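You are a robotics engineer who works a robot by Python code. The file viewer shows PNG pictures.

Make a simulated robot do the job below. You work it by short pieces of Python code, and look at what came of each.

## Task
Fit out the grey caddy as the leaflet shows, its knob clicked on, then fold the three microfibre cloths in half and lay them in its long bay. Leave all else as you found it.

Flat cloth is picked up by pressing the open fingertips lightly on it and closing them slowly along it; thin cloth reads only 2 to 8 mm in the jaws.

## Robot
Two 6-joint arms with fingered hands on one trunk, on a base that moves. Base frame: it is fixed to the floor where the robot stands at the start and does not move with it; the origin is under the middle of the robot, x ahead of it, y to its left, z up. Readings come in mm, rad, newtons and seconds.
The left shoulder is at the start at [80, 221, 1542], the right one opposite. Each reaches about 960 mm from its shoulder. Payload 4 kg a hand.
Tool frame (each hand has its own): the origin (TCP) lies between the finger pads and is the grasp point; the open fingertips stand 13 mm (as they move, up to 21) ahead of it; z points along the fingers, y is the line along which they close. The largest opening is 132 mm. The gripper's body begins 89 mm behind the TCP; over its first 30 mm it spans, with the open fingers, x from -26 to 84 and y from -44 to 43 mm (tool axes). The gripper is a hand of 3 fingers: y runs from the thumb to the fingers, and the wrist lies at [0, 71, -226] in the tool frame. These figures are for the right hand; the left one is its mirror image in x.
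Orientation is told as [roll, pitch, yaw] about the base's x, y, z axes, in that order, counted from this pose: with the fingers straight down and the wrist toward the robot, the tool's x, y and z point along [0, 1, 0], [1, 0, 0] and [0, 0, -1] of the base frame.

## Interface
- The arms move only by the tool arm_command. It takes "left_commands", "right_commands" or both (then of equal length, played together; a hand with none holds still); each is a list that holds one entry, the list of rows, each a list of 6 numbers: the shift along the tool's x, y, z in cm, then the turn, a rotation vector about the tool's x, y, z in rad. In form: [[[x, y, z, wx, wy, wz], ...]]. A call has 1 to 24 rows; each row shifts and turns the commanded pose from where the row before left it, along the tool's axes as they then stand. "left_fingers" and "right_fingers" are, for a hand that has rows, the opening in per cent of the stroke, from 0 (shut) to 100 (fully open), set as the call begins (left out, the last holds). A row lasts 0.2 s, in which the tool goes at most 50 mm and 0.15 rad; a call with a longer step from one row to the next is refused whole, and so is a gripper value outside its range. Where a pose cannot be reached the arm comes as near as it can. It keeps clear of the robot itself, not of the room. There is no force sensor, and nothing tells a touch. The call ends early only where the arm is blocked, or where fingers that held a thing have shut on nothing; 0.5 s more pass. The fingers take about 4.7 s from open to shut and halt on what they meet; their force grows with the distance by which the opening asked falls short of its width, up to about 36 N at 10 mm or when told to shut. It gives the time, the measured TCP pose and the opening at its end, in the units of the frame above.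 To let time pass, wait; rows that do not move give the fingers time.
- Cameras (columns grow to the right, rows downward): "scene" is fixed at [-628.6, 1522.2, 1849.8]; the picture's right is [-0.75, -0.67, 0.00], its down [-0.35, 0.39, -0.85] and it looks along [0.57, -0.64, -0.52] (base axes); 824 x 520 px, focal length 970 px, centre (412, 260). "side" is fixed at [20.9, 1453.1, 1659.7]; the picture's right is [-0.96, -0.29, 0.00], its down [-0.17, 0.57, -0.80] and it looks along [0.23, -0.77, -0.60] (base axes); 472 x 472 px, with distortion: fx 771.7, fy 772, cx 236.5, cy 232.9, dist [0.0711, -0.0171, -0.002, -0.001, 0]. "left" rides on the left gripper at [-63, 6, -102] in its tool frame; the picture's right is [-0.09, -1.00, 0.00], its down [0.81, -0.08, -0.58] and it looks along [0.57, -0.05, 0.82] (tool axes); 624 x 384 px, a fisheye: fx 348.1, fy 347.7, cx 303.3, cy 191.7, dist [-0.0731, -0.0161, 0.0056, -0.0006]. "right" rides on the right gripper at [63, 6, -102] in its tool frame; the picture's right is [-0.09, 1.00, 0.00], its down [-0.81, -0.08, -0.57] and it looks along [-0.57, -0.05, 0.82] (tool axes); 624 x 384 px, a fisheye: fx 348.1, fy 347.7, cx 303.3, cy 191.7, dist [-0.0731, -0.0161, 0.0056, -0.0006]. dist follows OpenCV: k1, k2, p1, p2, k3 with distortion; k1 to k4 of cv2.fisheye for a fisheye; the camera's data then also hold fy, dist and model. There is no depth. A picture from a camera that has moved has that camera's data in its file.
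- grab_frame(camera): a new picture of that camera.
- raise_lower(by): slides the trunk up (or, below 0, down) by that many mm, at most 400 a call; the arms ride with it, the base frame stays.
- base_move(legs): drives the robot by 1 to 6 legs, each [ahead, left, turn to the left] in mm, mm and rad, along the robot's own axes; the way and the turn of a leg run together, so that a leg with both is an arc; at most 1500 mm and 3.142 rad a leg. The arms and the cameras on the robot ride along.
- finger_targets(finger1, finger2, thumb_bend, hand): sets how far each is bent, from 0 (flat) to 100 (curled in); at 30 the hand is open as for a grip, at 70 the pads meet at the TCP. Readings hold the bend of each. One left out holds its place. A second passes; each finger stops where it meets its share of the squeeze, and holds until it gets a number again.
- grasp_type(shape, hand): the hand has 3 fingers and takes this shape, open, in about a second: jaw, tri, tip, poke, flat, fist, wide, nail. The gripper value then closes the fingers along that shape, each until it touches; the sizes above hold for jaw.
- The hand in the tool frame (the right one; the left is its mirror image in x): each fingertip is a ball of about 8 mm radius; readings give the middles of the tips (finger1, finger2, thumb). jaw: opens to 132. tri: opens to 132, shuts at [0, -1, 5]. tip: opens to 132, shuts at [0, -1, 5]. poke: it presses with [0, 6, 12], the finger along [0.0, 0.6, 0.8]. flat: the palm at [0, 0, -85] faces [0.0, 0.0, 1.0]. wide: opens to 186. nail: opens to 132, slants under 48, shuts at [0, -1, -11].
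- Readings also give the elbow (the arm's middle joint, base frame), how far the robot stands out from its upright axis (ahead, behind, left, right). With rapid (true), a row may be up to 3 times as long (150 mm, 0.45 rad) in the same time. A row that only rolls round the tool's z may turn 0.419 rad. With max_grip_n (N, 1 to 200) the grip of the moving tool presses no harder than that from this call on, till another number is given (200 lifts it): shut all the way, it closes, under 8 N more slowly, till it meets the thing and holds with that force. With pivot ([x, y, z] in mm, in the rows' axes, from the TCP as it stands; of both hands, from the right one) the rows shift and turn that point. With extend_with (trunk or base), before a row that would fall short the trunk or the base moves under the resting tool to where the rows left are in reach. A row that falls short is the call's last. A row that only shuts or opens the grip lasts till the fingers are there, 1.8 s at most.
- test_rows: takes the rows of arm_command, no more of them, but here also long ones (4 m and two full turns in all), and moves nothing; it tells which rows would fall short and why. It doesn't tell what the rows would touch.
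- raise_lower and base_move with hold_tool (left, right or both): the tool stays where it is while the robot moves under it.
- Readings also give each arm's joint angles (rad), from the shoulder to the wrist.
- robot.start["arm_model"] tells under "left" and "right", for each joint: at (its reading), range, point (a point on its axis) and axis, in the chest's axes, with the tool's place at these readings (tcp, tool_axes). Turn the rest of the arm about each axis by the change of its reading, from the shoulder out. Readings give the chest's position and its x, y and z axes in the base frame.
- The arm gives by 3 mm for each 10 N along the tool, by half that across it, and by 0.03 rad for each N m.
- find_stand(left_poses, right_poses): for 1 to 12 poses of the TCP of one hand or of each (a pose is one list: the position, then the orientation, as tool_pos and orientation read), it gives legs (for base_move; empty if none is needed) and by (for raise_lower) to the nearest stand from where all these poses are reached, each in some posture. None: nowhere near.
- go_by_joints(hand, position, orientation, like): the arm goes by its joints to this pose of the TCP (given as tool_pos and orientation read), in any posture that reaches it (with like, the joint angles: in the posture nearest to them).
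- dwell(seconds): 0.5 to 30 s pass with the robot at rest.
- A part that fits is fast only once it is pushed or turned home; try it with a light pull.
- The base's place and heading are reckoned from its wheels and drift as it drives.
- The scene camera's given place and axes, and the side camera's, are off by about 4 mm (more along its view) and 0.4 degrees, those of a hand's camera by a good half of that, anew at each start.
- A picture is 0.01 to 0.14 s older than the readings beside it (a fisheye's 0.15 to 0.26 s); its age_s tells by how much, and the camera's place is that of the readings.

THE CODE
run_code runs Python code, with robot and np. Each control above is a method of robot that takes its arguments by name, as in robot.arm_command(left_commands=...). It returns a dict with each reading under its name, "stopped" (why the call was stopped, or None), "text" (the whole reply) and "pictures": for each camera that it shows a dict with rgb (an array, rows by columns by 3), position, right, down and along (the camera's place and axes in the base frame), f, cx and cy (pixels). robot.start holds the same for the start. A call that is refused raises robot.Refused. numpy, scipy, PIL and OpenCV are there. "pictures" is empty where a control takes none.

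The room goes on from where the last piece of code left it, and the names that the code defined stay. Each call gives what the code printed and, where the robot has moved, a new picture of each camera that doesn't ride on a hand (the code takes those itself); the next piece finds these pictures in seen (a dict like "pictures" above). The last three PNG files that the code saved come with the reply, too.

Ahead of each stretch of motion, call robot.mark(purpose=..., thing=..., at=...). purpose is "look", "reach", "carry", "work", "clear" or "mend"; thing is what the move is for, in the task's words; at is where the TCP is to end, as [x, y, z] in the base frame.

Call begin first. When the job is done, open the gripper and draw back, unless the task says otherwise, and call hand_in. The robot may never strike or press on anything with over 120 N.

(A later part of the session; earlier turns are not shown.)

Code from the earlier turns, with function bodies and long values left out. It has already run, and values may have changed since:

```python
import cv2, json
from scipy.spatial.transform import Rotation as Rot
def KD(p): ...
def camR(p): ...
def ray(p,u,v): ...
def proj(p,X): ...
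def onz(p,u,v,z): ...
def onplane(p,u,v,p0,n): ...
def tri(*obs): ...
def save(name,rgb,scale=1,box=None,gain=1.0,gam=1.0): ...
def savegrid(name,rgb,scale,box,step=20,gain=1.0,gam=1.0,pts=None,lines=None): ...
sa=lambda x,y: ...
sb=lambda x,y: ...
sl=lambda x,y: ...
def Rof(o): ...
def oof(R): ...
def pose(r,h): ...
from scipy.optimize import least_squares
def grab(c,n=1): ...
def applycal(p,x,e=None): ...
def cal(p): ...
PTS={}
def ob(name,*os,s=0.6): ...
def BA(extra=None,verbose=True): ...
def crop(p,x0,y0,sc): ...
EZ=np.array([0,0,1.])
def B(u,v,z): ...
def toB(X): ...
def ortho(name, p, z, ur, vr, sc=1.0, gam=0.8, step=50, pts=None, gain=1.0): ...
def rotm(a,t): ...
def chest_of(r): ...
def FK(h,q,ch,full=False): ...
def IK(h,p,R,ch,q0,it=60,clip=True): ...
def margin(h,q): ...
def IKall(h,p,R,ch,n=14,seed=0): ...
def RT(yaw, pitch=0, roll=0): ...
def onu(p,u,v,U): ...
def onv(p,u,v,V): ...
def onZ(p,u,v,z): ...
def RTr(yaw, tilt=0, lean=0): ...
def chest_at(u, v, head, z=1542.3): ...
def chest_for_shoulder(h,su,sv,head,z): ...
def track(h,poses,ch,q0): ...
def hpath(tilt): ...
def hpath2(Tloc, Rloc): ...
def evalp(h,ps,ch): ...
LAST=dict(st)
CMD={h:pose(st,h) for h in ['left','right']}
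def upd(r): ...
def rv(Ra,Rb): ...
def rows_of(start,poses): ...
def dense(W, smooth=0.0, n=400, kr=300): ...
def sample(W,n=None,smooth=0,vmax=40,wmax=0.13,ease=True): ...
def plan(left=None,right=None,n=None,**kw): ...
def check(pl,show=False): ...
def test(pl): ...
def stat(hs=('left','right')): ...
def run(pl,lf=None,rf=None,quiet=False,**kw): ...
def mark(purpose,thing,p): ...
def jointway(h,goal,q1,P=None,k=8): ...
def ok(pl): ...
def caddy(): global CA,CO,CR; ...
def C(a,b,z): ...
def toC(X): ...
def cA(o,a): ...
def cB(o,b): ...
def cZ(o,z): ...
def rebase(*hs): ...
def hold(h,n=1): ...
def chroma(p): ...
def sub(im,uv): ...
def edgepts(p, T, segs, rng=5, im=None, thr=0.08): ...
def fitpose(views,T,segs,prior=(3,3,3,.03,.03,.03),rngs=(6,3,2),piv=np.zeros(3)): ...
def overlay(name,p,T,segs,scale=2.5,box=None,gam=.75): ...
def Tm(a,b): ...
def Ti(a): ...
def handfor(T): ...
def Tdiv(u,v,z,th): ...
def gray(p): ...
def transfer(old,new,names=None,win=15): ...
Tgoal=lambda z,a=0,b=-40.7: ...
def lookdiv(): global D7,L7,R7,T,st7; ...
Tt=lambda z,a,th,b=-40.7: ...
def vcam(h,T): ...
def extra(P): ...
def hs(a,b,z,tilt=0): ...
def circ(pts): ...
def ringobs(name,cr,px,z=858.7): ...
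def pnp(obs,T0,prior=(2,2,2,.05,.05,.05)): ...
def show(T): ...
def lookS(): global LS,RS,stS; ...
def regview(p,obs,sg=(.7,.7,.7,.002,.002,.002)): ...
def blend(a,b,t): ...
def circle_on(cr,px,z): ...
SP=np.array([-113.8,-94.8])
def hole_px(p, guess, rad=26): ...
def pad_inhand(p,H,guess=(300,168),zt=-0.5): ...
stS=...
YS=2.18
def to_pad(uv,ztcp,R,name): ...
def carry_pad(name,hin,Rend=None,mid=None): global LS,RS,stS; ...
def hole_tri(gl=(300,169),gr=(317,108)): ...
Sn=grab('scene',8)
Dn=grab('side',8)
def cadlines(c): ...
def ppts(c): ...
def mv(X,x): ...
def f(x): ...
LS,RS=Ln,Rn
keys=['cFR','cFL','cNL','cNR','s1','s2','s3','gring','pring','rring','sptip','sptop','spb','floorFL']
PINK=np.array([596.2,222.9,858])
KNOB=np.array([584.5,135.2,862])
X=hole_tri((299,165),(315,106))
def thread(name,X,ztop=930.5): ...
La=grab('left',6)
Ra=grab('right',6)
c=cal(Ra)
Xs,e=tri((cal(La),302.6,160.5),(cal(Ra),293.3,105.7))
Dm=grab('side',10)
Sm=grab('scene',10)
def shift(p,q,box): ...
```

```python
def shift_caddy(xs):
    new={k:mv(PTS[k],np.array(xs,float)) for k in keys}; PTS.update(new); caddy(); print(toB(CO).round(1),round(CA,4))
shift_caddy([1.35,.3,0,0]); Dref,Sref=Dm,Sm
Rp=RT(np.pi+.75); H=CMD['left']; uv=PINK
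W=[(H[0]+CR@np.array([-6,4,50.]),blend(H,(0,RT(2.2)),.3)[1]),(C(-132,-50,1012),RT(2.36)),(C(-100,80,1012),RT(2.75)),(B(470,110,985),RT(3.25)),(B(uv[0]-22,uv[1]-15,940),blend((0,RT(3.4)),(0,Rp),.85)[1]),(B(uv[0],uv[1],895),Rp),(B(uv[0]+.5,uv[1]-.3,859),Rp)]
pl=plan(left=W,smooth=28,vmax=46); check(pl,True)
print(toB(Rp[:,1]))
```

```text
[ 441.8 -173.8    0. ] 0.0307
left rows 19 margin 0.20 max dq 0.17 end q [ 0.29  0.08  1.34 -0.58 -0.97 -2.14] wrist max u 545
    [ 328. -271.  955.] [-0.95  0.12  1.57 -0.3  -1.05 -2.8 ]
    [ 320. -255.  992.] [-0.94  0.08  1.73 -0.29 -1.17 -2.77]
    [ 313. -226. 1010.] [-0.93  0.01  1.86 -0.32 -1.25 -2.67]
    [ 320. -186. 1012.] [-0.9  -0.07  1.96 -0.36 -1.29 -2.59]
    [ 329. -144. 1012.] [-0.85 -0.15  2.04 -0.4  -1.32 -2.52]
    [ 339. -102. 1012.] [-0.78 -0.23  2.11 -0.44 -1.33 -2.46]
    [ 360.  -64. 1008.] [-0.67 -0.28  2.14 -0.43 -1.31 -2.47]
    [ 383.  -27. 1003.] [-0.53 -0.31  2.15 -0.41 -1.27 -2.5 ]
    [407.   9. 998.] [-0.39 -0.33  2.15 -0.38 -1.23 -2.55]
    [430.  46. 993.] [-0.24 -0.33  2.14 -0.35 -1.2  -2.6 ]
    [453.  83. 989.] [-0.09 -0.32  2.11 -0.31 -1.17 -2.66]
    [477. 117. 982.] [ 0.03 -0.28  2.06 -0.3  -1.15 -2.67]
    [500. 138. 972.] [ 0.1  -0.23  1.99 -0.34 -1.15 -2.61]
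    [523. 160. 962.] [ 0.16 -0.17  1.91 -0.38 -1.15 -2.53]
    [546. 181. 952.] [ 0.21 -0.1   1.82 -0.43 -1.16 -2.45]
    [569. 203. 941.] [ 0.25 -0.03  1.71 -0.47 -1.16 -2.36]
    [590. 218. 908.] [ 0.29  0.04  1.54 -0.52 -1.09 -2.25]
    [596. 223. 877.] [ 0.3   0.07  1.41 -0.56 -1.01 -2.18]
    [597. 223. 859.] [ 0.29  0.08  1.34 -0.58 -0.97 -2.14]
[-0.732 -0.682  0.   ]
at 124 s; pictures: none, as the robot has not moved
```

```python
Rp=RT(np.pi+.9)
W=[(H[0]+CR@np.array([-6,4,50.]),blend(H,(0,RT(2.2)),.3)[1]),(C(-132,-50,1012),RT(2.36)),(C(-100,80,1012),RT(2.8)),(B(470,110,985),RT(3.35)),(B(uv[0]-22,uv[1]-15,940),blend((0,RT(3.5)),(0,Rp),.85)[1]),(B(uv[0],uv[1],897),Rp),(B(uv[0]+.6,uv[1]-.3,859),Rp)]
pl=plan(left=W,smooth=26,vmax=46); g=W[-1]; pl['left'][-1:]=[blend(pl['left'][-2],g,.75),g]; check(pl)
if ok(pl):
    mark('reach','pink pad',g[0]); run(pl,lf=50)
    La=grab('left',4); savegrid('a.png',La['rgb'],2,(0,0,624,384),gam=.75,step=20)
    print(toB(onz(cal(La),299,167,858)))
```

```text
left rows 20 margin 0.20 max dq 0.18 end q [ 0.28  0.11  1.31 -0.64 -1.06 -1.98] wrist max u 553
left at [596.1 223.6 857.7] err [-0.7  1.  -1.3] rot err [ 0.     0.004 -0.   ] open 65.2 q [ 0.28  0.1   1.32 -0.64 -1.06 -1.99]
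t 128.6 chest [2.0, 0.3, 1542.3] stopped None
[596.221 222.823 858.   ]
at 129 s; pictures: scene, side, a.png
```

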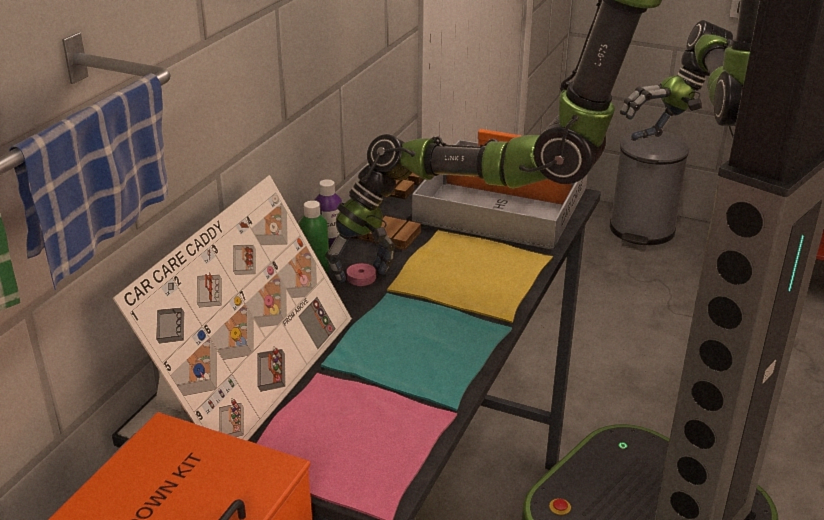

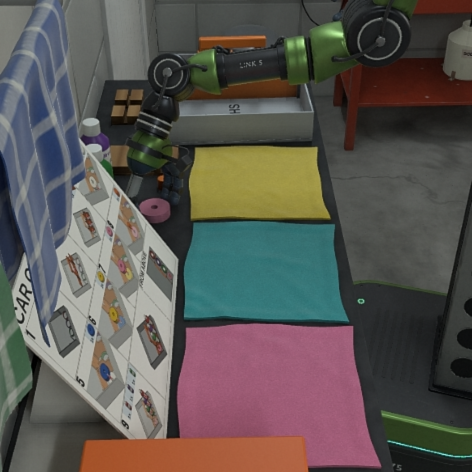

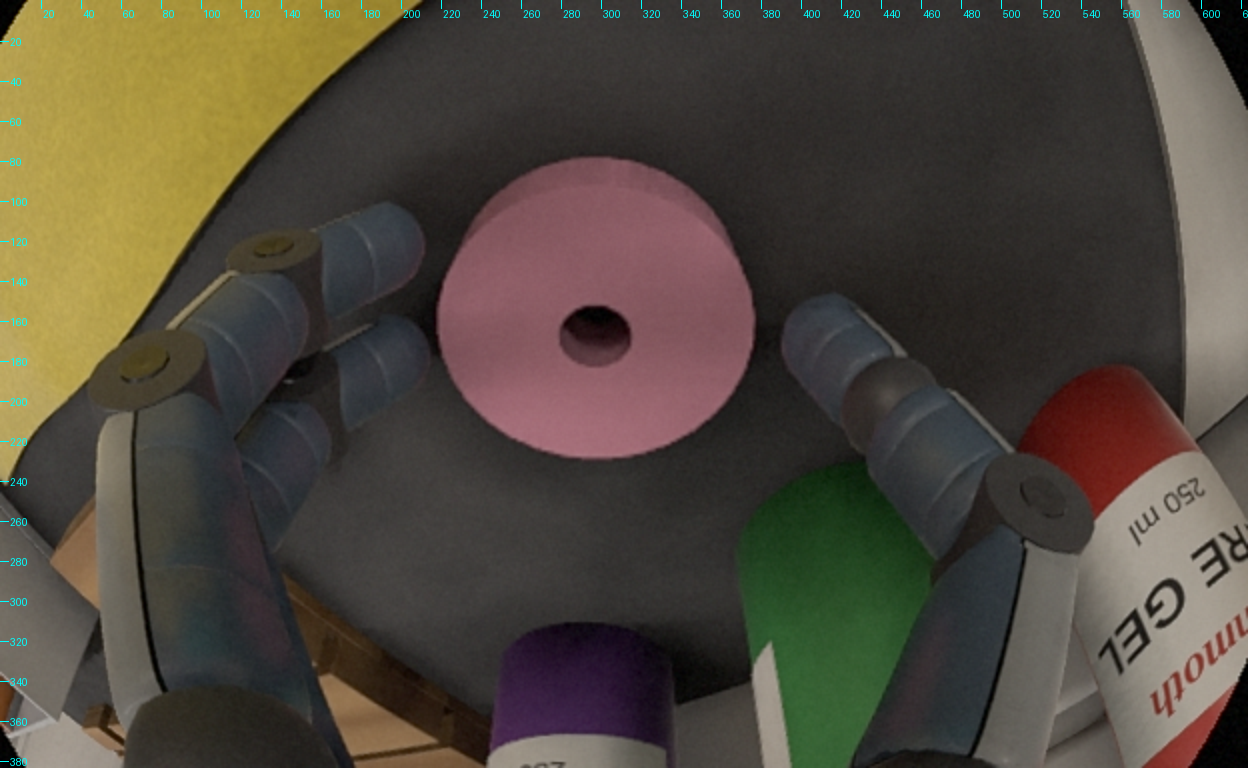

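```python
LP=La
run(hold('left',1),lf=0,max_grip_n=7)
La=grab('left',4); H=pose(LAST,'left'); pts=hole_px(La,(299,167)); (ul,vl),_,_=cv2.fitEllipse(np.float32(pts)); hp=onz(cal(La),ul,vl,858); hin=(hp-H[0])@H[1]; print(ul,vl,hin)
def carry_hi(name,end,first=45):
    H=CMD['left']; p=toB(H[0])
    W=[(H[0]+B(-3,-2,first),H[1]),(B(p[0]-70,p[1]-65,975),blend((0,H[1]),(0,RT(3.0)),.35)[1]),(C(-105,75,1015),RT(2.7)),(C(-130,-55,1012),RT(2.3)),(end[0]+CR@np.array([-2,3,25]),end[1]),end]
    pl=plan(left=W,smooth=30,vmax=46); pl['left'][-1:]=[blend(pl['left'][-2],end,.75),end]; check(pl)
    if not ok(pl): return
    mark('carry',name,end[0]-[0,0,20]); run(pl)
    global LS,RS,stS
    LS=grab('left',6); RS=grab('right',6); stS=dict(LAST); RS['e']=np.array([.45,-.35,.28,0,.0005,0])
    savegrid('a.png',LS['rgb'],5,(200,60,400,270),gam=.75,step=10,pts=ppts(cal(LS))); savegrid('b.png',RS['rgb'],6,(210,50,380,220),gam=.75,step=10,pts=ppts(cal(RS)))
if 38<LAST['left_opening']<56 and np.abs(hin).max()<4:
    R=RT(YS); carry_hi('pink pad',(C(SP[0]+.8,SP[1]+.1,949.5)-R@hin,R)); X=hole_tri((299,167),(315,106))
```

```text
left at [596.  222.8 857.9] err [-0.8  0.2 -1.1] rot err [ 0.     0.004 -0.   ] open 47.2 q [ 0.28  0.1   1.32 -0.64 -1.06 -1.99]
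t 130.3 chest [2.1, 0.3, 1542.3] stopped None
297.4657897949219 166.60098266601562 [ 0.676  1.097 -0.1  ]
left rows 19 margin 0.16 max dq 0.18 end q [-0.9   0.12  1.56 -0.19 -1.01 -2.84] wrist max u 551
left at [ 332.3 -273.3  949.4] err [-0.7 -0.9 -0. ] rot err [0.    0.003 0.005] open 44.8 q [-0.9   0.11  1.57 -0.2  -1.01 -2.83]
t 135.0 chest [1.8, -1.3, 1542.3] stopped None
px 299.2 167.9 319.1 108.1 hole [-113.7  -94.5  949.6] [0.1, 0.1]
at 135 s; pictures: scene, side, a.png, b.png
```

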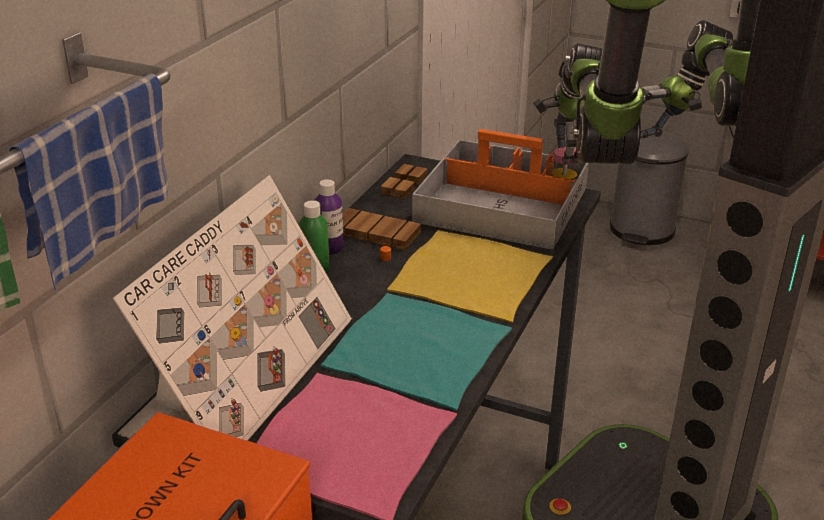

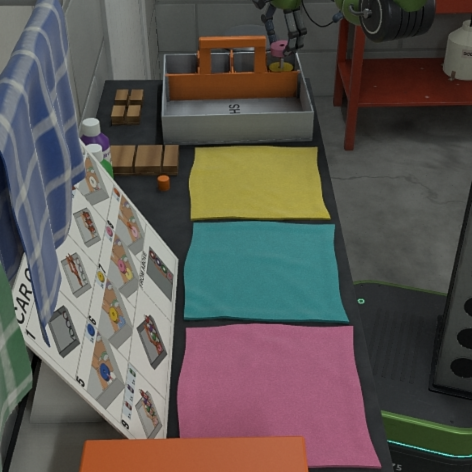

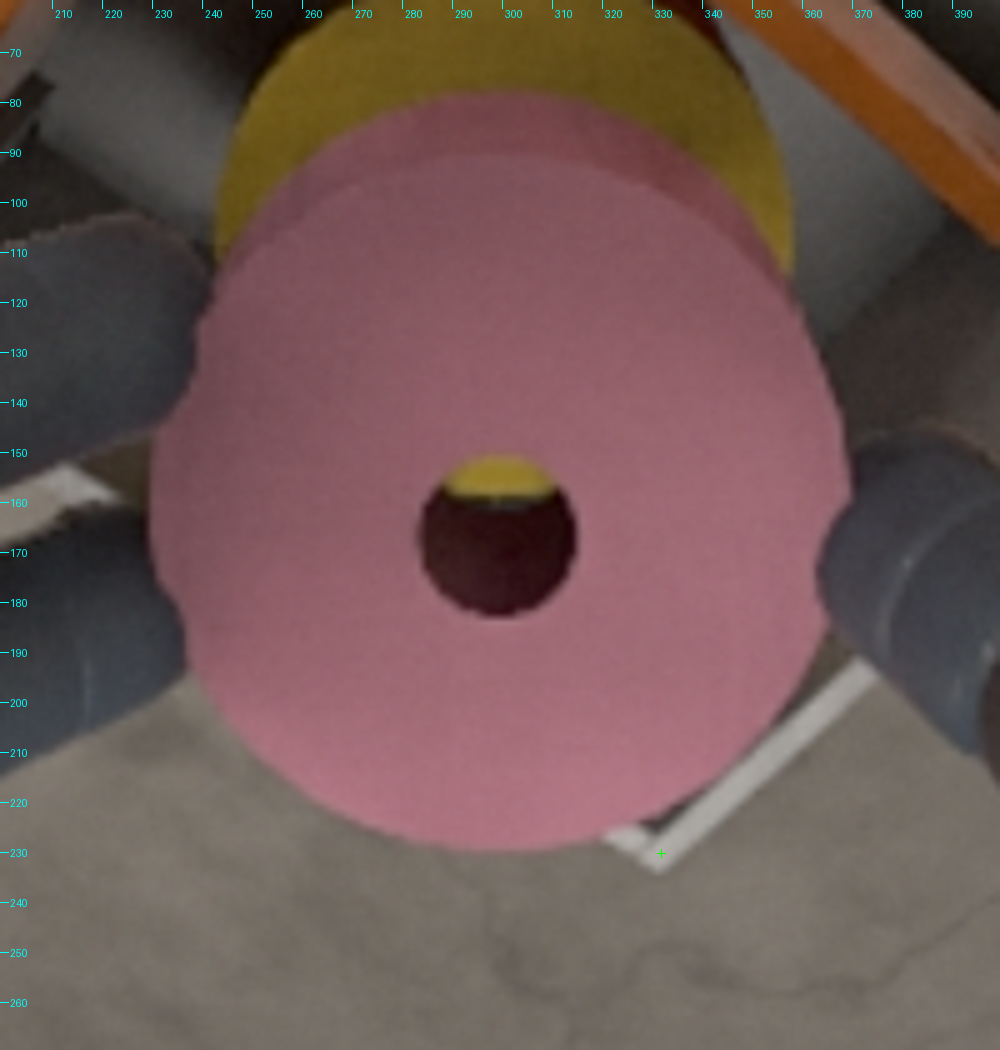

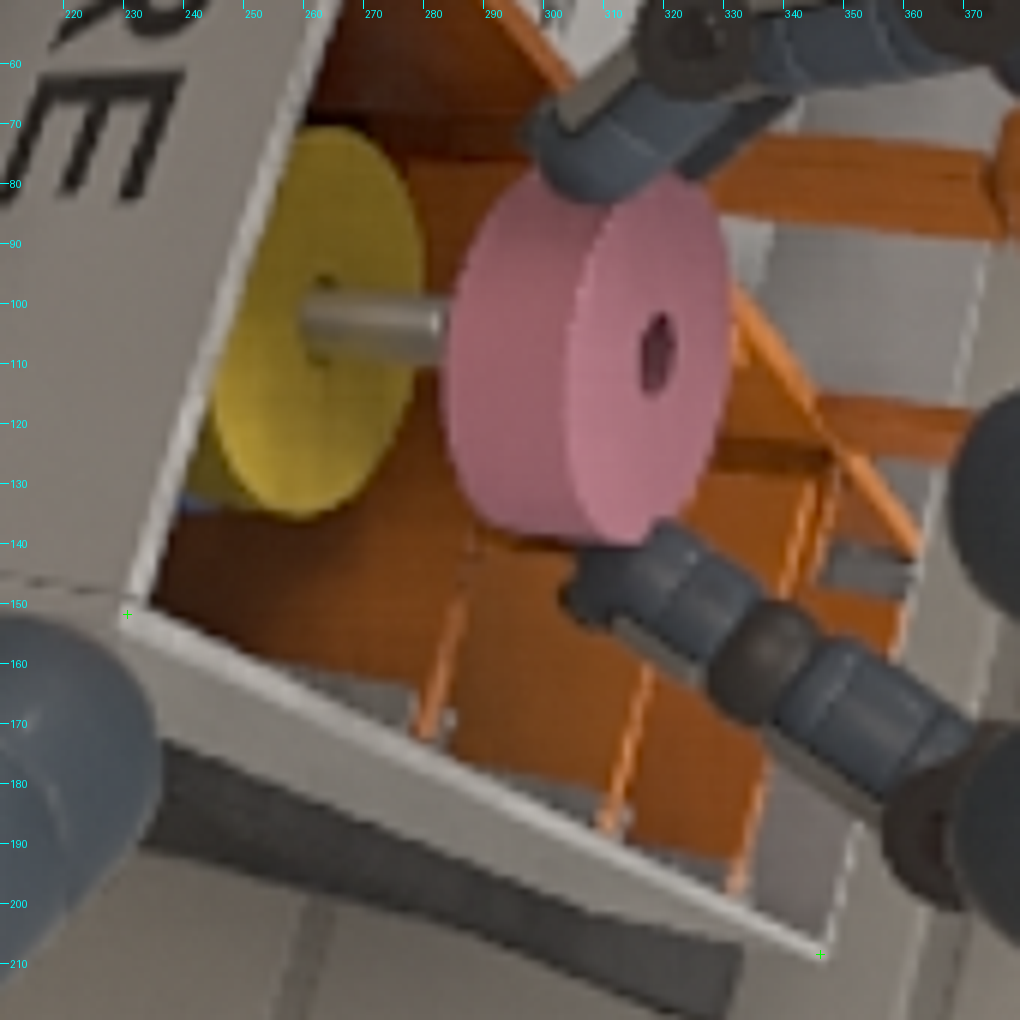

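```python
La=thread('pink pad',X,ztop=929.5)
im=np.asarray(La['rgb'],float); print(im[158:168:2,296:304:2].mean(2).round())
if im[156:170,294:306].mean(2).max()>110:
    mark('clear','pink pad',CMD['left'][0]); run(hold('left',1),lf=44)
    Lb=grab('left',8); Rb=grab('right',8); Rb['e']=RS['e']; stb=dict(LAST)
    savegrid('b.png',Lb['rgb'],6,(220,60,390,230),gam=.75,step=10,pts=[proj(cal(Lb),C(SP[0],SP[1],z)) for z in (917,927)])
    savegrid('c.png',Rb['rgb'],10,(230,60,330,150),gam=.75,step=10,pts=[proj(cal(Rb),C(SP[0],SP[1],z)) for z in (909,917,927)])
```

```text
left at [ 332.7 -272.6  929.7] err [-0.1  0.1  0.4] rot err [0.    0.003 0.005] open 44.2 q [-0.9   0.12  1.52 -0.2  -0.96 -2.82]
t 136.0 chest [1.7, -1.3, 1542.3] stopped None
[[ 90. 123. 131. 131.]
 [121. 127. 127. 126.]
 [125. 126. 124. 126.]
 [120. 127. 124. 126.]
 [ 68. 103. 114. 113.]]
left at [ 332.6 -272.6  929.6] err [-0.2  0.2  0.3] rot err [0.    0.003 0.005] open 57.2 q [-0.9   0.11  1.52 -0.2  -0.96 -2.82]
t 137.3 chest [1.7, -1.3, 1542.3] stopped None
at 137 s; pictures: scene, side, a.png, b.png, c.png
```

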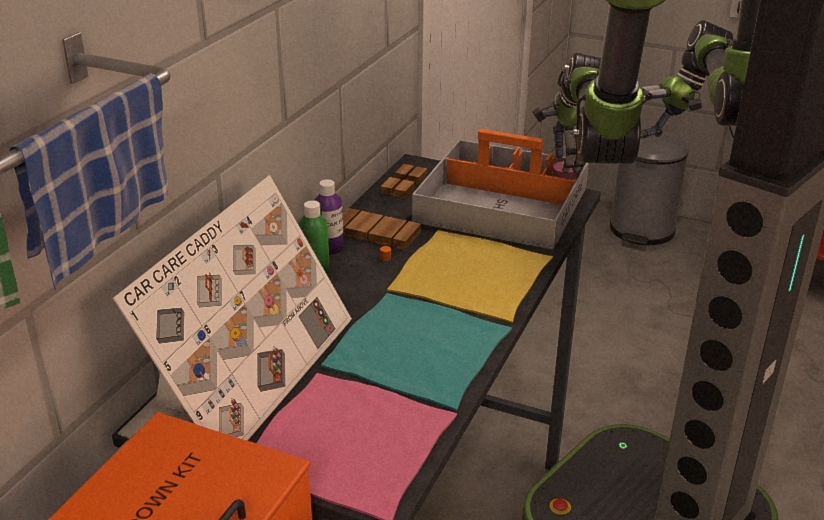

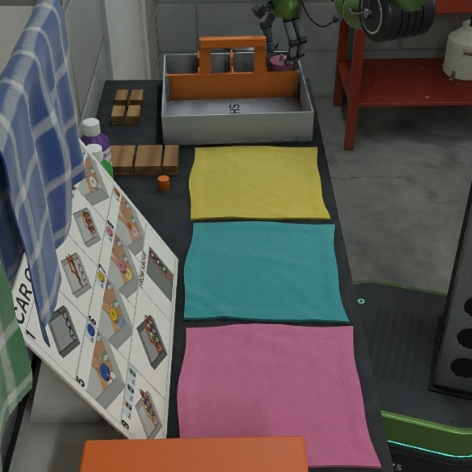

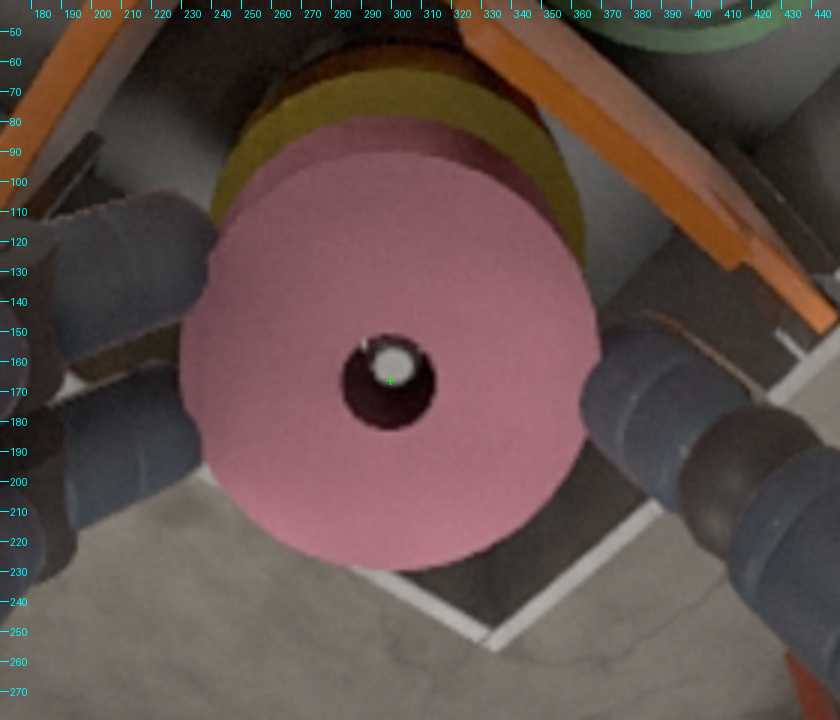

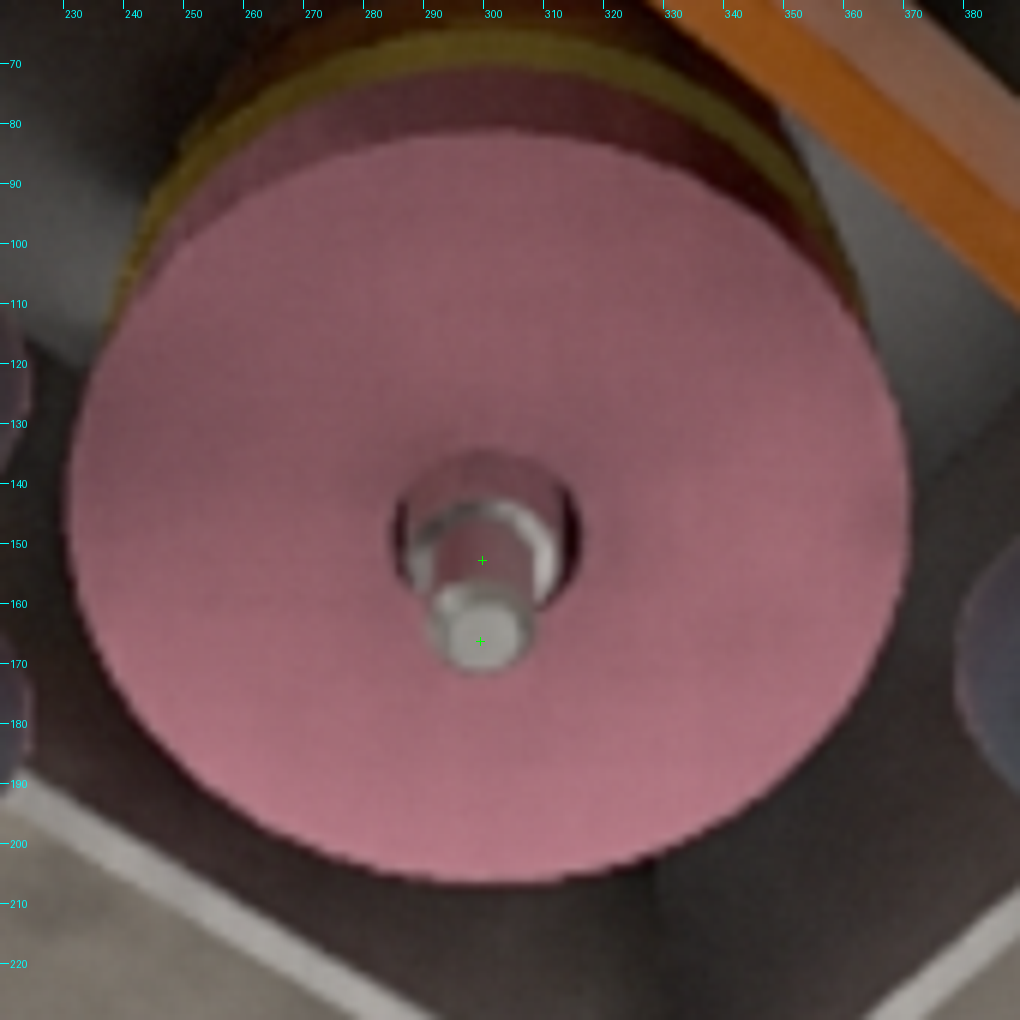

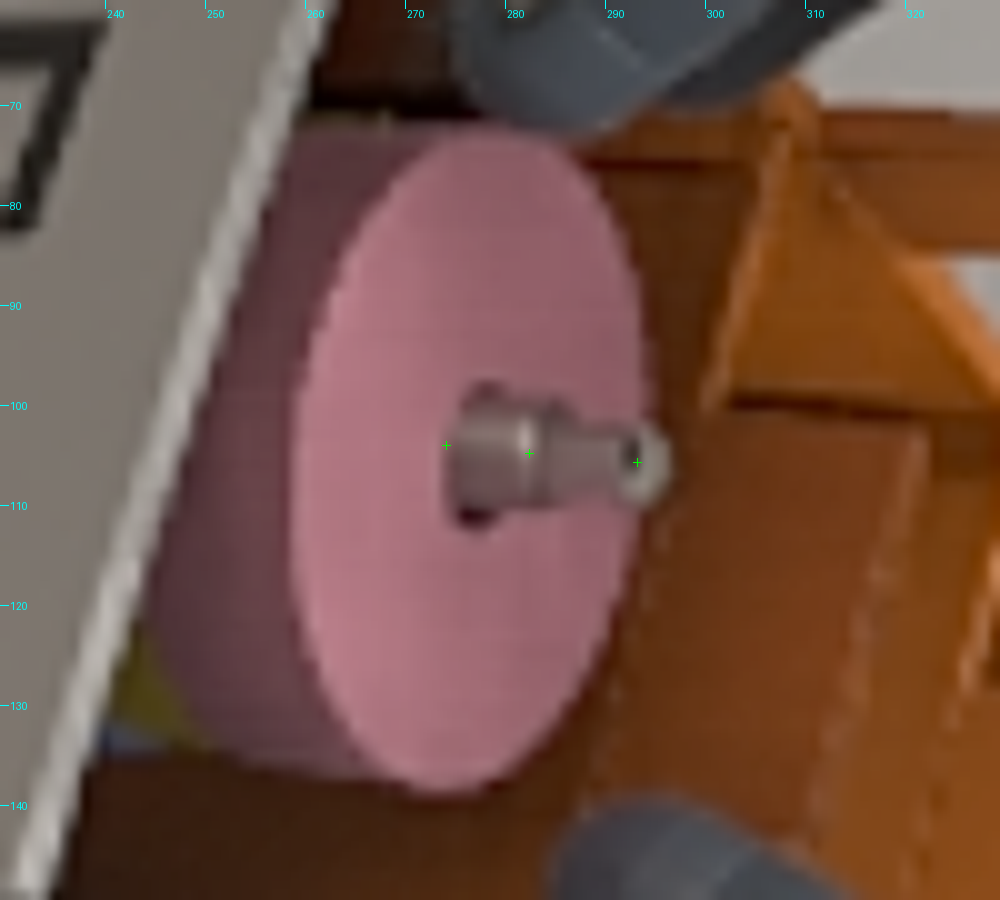

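```python
TIP,e=tri((cal(Lb),299.8,165.4),(cal(Rb),294.1,105.8)); print('tip',toC(TIP).round(2),e); LT,RTp=Lb,Rb
Dref2=grab('side',10)
Rk=RT(np.pi+.3); H=CMD['left']; uv=KNOB
gk=(B(uv[0]+.6,uv[1]-.3,860)-Rk[:,1]*1.5,Rk)
W=[(H[0]+CR@np.array([-6,4,50.]),blend(H,(0,RT(2.2)),.3)[1]),(C(-132,-50,1012),RT(2.36)),(C(-95,70,1012),RT(2.75)),(B(490,70,975),RT(3.2)),(gk[0]+B(-10,-5,65),blend((0,RT(3.2)),(0,Rk),.85)[1]),(gk[0]+[0,0,30],Rk),gk]
pl=plan(left=W,smooth=24,vmax=46); g=W[-1]; pl['left'][-1:]=[blend(pl['left'][-2],g,.75),g]; check(pl)
if ok(pl):
    mark('reach','knob',g[0]); run(pl,lf=29)
    La=grab('left',6); savegrid('a.png',La['rgb'],4,(180,60,430,260),gam=.75,step=10,pts=[proj(cal(La),B(KNOB[0]+12*np.cos(t),KNOB[1]+12*np.sin(t),862)) for t in np.arange(0,6.3,.6)])
```

```text
tip [-113.21  -94.45  927.4 ] [0.0, 0.0]
left rows 17 margin 0.16 max dq 0.16 end q [ 0.14  0.03  1.41 -0.41 -0.84 -2.47] wrist max u 519
left at [585.6 136.2 859.2] err [-1.   0.9 -0.8] rot err [-0.001  0.002  0.002] open 38.5 q [ 0.14  0.02  1.42 -0.41 -0.84 -2.48]
t 141.7 chest [1.9, 0.0, 1542.3] stopped None
at 142 s; pictures: scene, side, a.png
```

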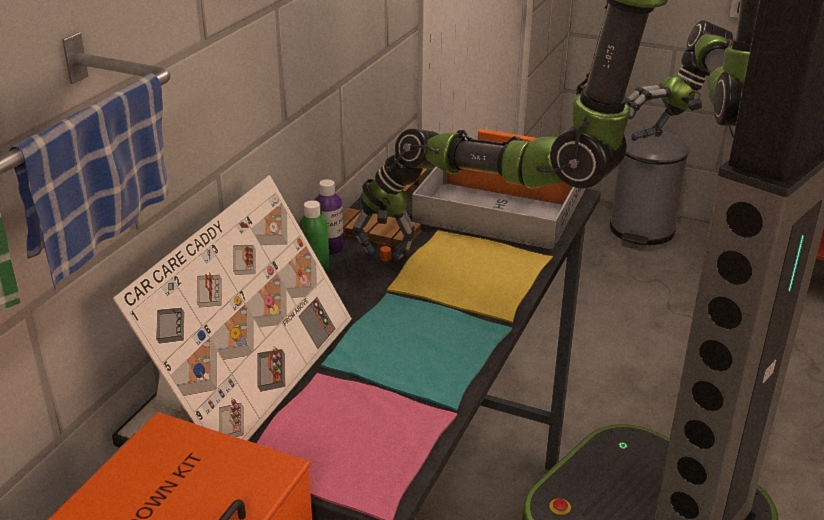

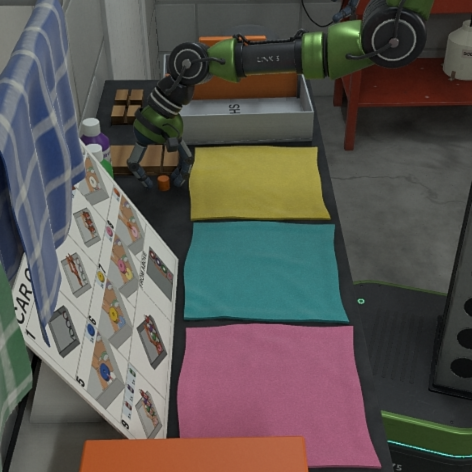

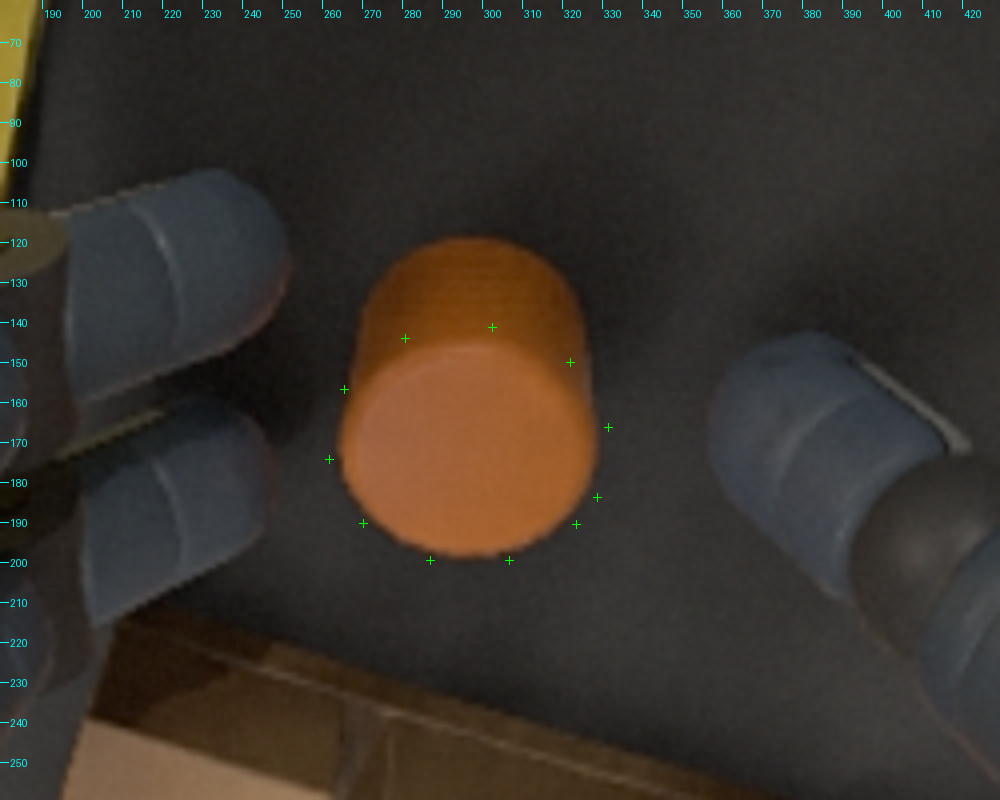

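```python
LK0=La
run(hold('left',2),lf=0,max_grip_n=32)
La=grab('left',8); stk=dict(LAST); LK1=La
savegrid('a.png',La['rgb'],7,(225,95,375,225),gam=.75,step=10); print(LAST['left_fingertips'])
```

```text
left at [585.5 135.7 859.4] err [-1.   0.4 -0.6] rot err [-0.001  0.002  0.002] open 15.0 q [ 0.14  0.02  1.42 -0.41 -0.85 -2.48]
t 143.8 chest [1.9, 0.0, 1542.3] stopped None
[[-11.7, 12.1, 5.3], [12.3, 13.0, 4.8], [0.5, -15.5, 3.4]]
at 144 s; pictures: scene, side, a.png
```

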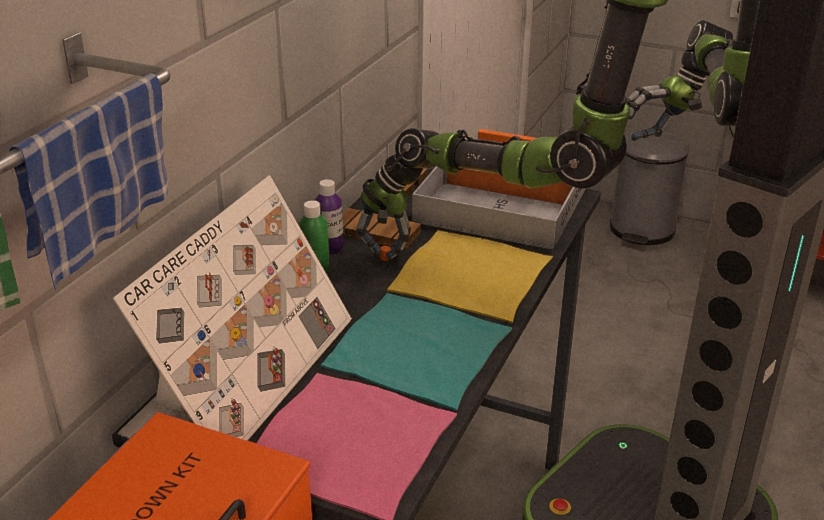

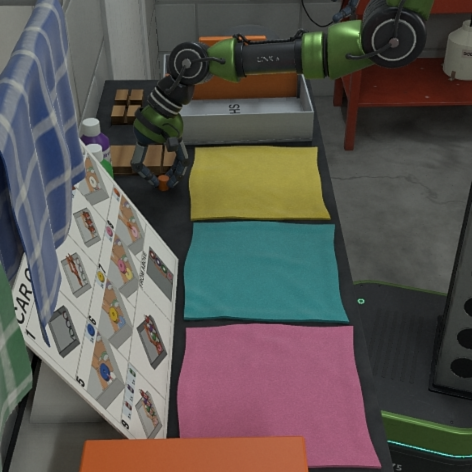

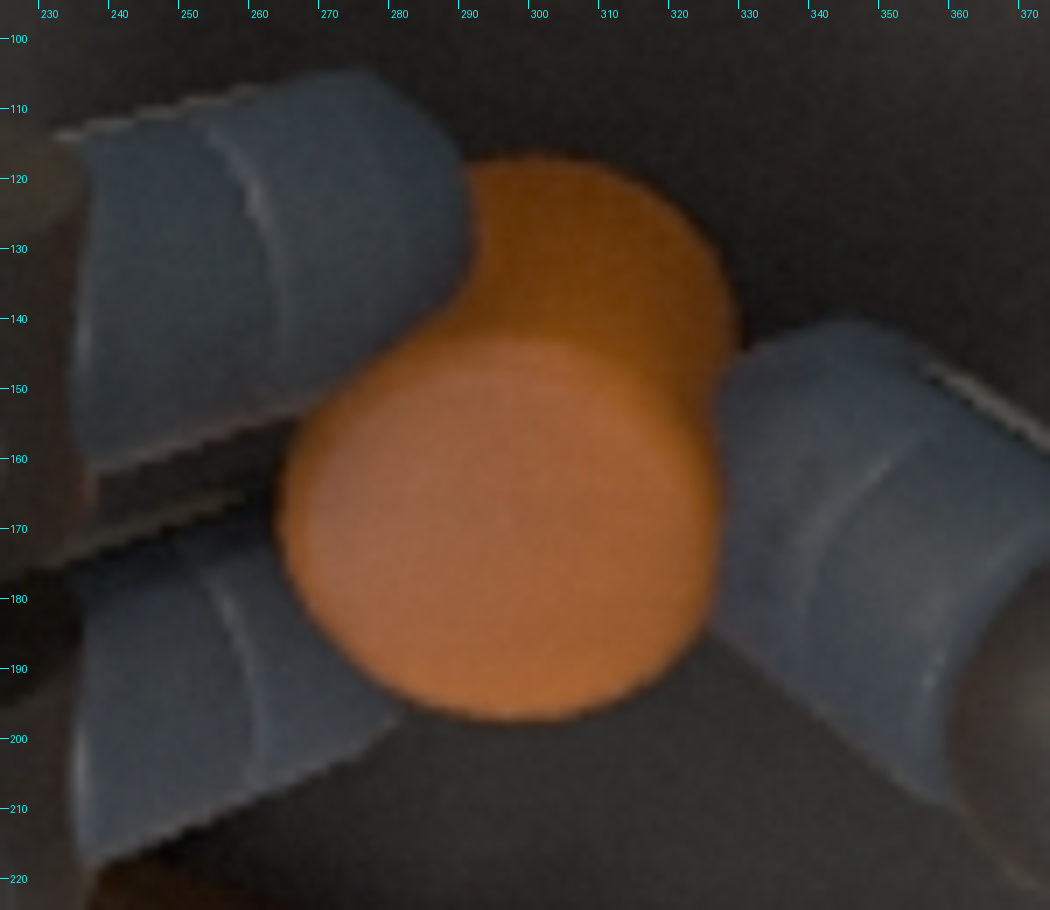

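```python
def orange_edges(p,box,thr=None):
    im=np.asarray(p['rgb'],np.float32); f=(im[...,0]-im[...,2])
    x0,y0,x1,y1=box; w=cv2.resize(f[y0:y1,x0:x1],None,fx=4,fy=4,interpolation=cv2.INTER_CUBIC)
    ref=cv2.dilate(cv2.GaussianBlur(w,(0,0),2),np.ones((17,17))); lo=cv2.erode(cv2.GaussianBlur(w,(0,0),2),np.ones((17,17)))
    m=((w>np.where(ref-lo>30,(ref+lo)/2,0))&(w>30))|(lo>45)
    m=cv2.morphologyEx(m.astype(np.uint8),cv2.MORPH_CLOSE,np.ones((9,9)))
    cs,_=cv2.findContours(m,cv2.RETR_EXTERNAL,cv2.CHAIN_APPROX_NONE); c=max(cs,key=cv2.contourArea)[::8,0].astype(float)
    return (c+.5)/4-.5+[x0,y0]
TT=np.arange(0,2*np.pi,np.pi/36)
def cyl_sil(c,P,ax,r,h,ch=1.0):
    ax=ax/np.linalg.norm(ax); e1=np.cross(ax,[1,0,0]); e1/=np.linalg.norm(e1); e2=np.cross(ax,e1)
    pts=[proj(c,P+ax*z+rr*(e1*np.cos(t)+e2*np.sin(t))) for z,rr in((0,r),(h-ch,r),(h,r-ch)) for t in TT]
    return cv2.convexHull(np.float32(pts))[:,0].astype(float)
def sd(poly,q):
    a=poly; b=np.roll(poly,-1,0); d=b-a; n=np.c_[d[:,1],-d[:,0]]/np.linalg.norm(d,axis=1)[:,None]
    if ((poly.mean(0)-a)*n).sum(1).mean()>0: n=-n
    return ((q[:,None]-a[None])*n[None]).sum(2).max(1)
E0=orange_edges(LK0,(250,105,345,210)); c0=cal(LK0)
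s=least_squares(lambda x:sd(cyl_sil(c0,B(x[0],x[1],843),EZ,x[2],x[3]),E0),[584.5,135.2,11,19],diff_step=1e-4,loss='soft_l1',f_scale=.5); print(s.x.round(2),np.std(s.fun).round(2)); KR,KH=s.x[2:]; k0=s.x
E1_=orange_edges(LK1,(250,105,345,210)); c1=cal(LK1)
keep=~(((E1_[:,0]<294)&(E1_[:,1]<156))|((E1_[:,0]>323)&(E1_[:,1]>143)&(E1_[:,1]<162))); E1k=E1_[keep]
def f(x): return np.r_[sd(cyl_sil(c1,B(x[0],x[1],x[2]),B(x[3],x[4],1),KR,KH),E1k),(x[2]-844)/.5]
s=least_squares(f,[584.5,135.2,844,0.01,0.01],diff_step=None,x_scale=[1,1,1,.05,.05],loss='soft_l1',f_scale=.5,jac=lambda x:np.stack([(f(x+np.eye(5)[i]*h)-f(x-np.eye(5)[i]*h))/2/h for i,h in enumerate([.05,.05,.05,.003,.003])],1)); print(s.x.round(3),np.std(s.fun).round(2))
H=pose(stk,'left'); kb=(B(*s.x[:3])-H[0])@H[1]; ka=B(s.x[3],s.x[4],1)@H[1]; ka/=np.linalg.norm(ka); print('bottom in tool',kb.round(2),'axis',ka.round(3))
sil=cyl_sil(c1,B(*s.x[:3]),B(s.x[3],s.x[4],1),KR,KH)
savegrid('a.png',LK1['rgb'],7,(225,95,375,225),gam=.75,step=10,pts=E1k,lines=[list(sil)+[sil[0]]])
```

```text
[584.01 136.1   10.57  21.71] 0.21
[585.027 136.813 842.881  -0.068  -0.082] 0.33
bottom in tool [-1.2   0.1  16.52] axis [ 0.057  0.091 -0.994]
at 144 s; pictures: a.png
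```

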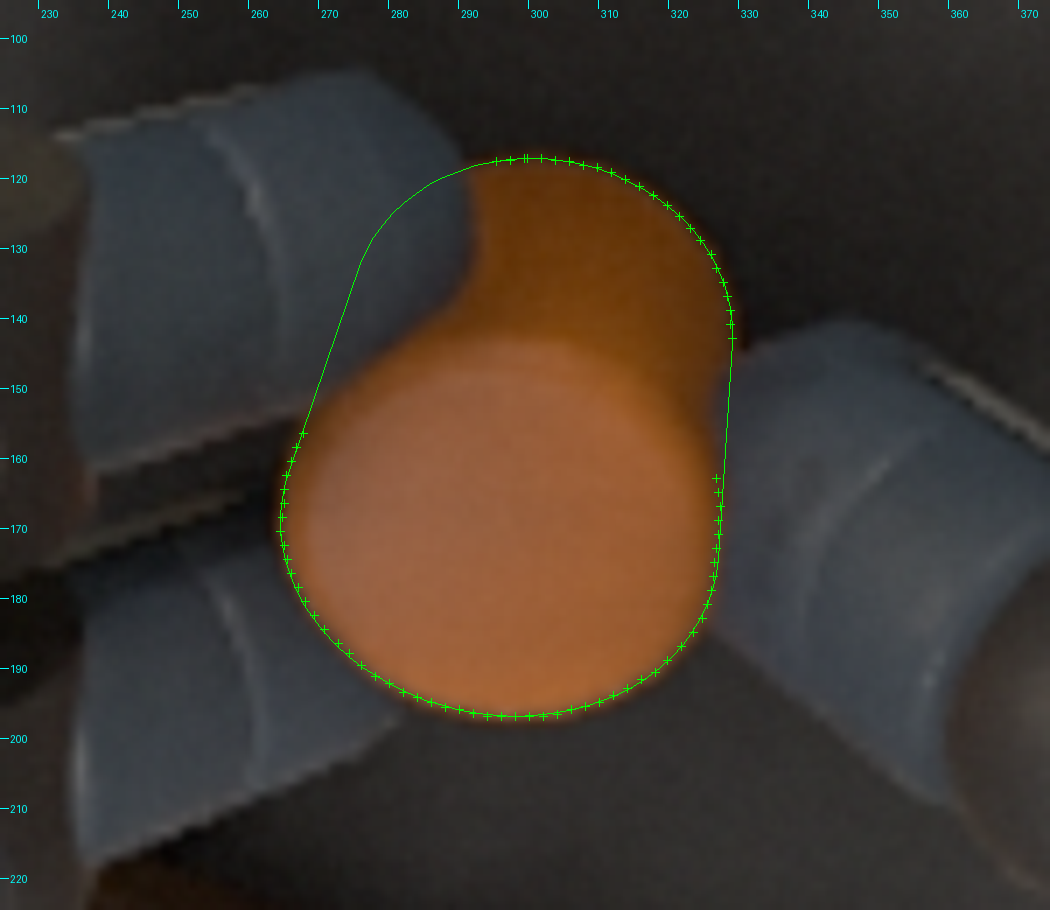

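```python
def align(a,b):
    a=a/np.linalg.norm(a); b=b/np.linalg.norm(b); w=np.cross(a,b); n=np.linalg.norm(w)
    return np.eye(3) if n<1e-9 else Rot.from_rotvec(w/n*np.arctan2(n,a@b)).as_matrix()
ka0=np.array([.03,.092,-.995]); R=align(RT(2.22)@ka0,EZ)@RT(2.22)
end=(np.array([TIP[0],TIP[1],938])-R@kb+B(.5,.3,0),R); print(toC(end[0]),toB(R[:,2]))
carry_hi('knob',end)
savegrid('a.png',LS['rgb'],7,(225,85,375,225),gam=.75,step=10); savegrid('b.png',RS['rgb'],10,(260,55,370,155),gam=.75,step=10)
```

```text
[-112.329  -95.9    954.468] [-0.08   0.055 -0.995]
left rows 16 margin 0.17 max dq 0.16 end q [-0.87  0.17  1.52 -0.15 -1.11 -2.83] wrist max u 517
left at [ 332.4 -273.6  954.7] err [-0.1 -0.4  0.2] rot err [-0.001  0.001  0.004] open 14.8 q [-0.88  0.17  1.54 -0.15 -1.11 -2.83]
t 148.3 chest [1.8, -1.4, 1542.3] stopped None
at 148 s; pictures: scene, side, a.png, b.png
```

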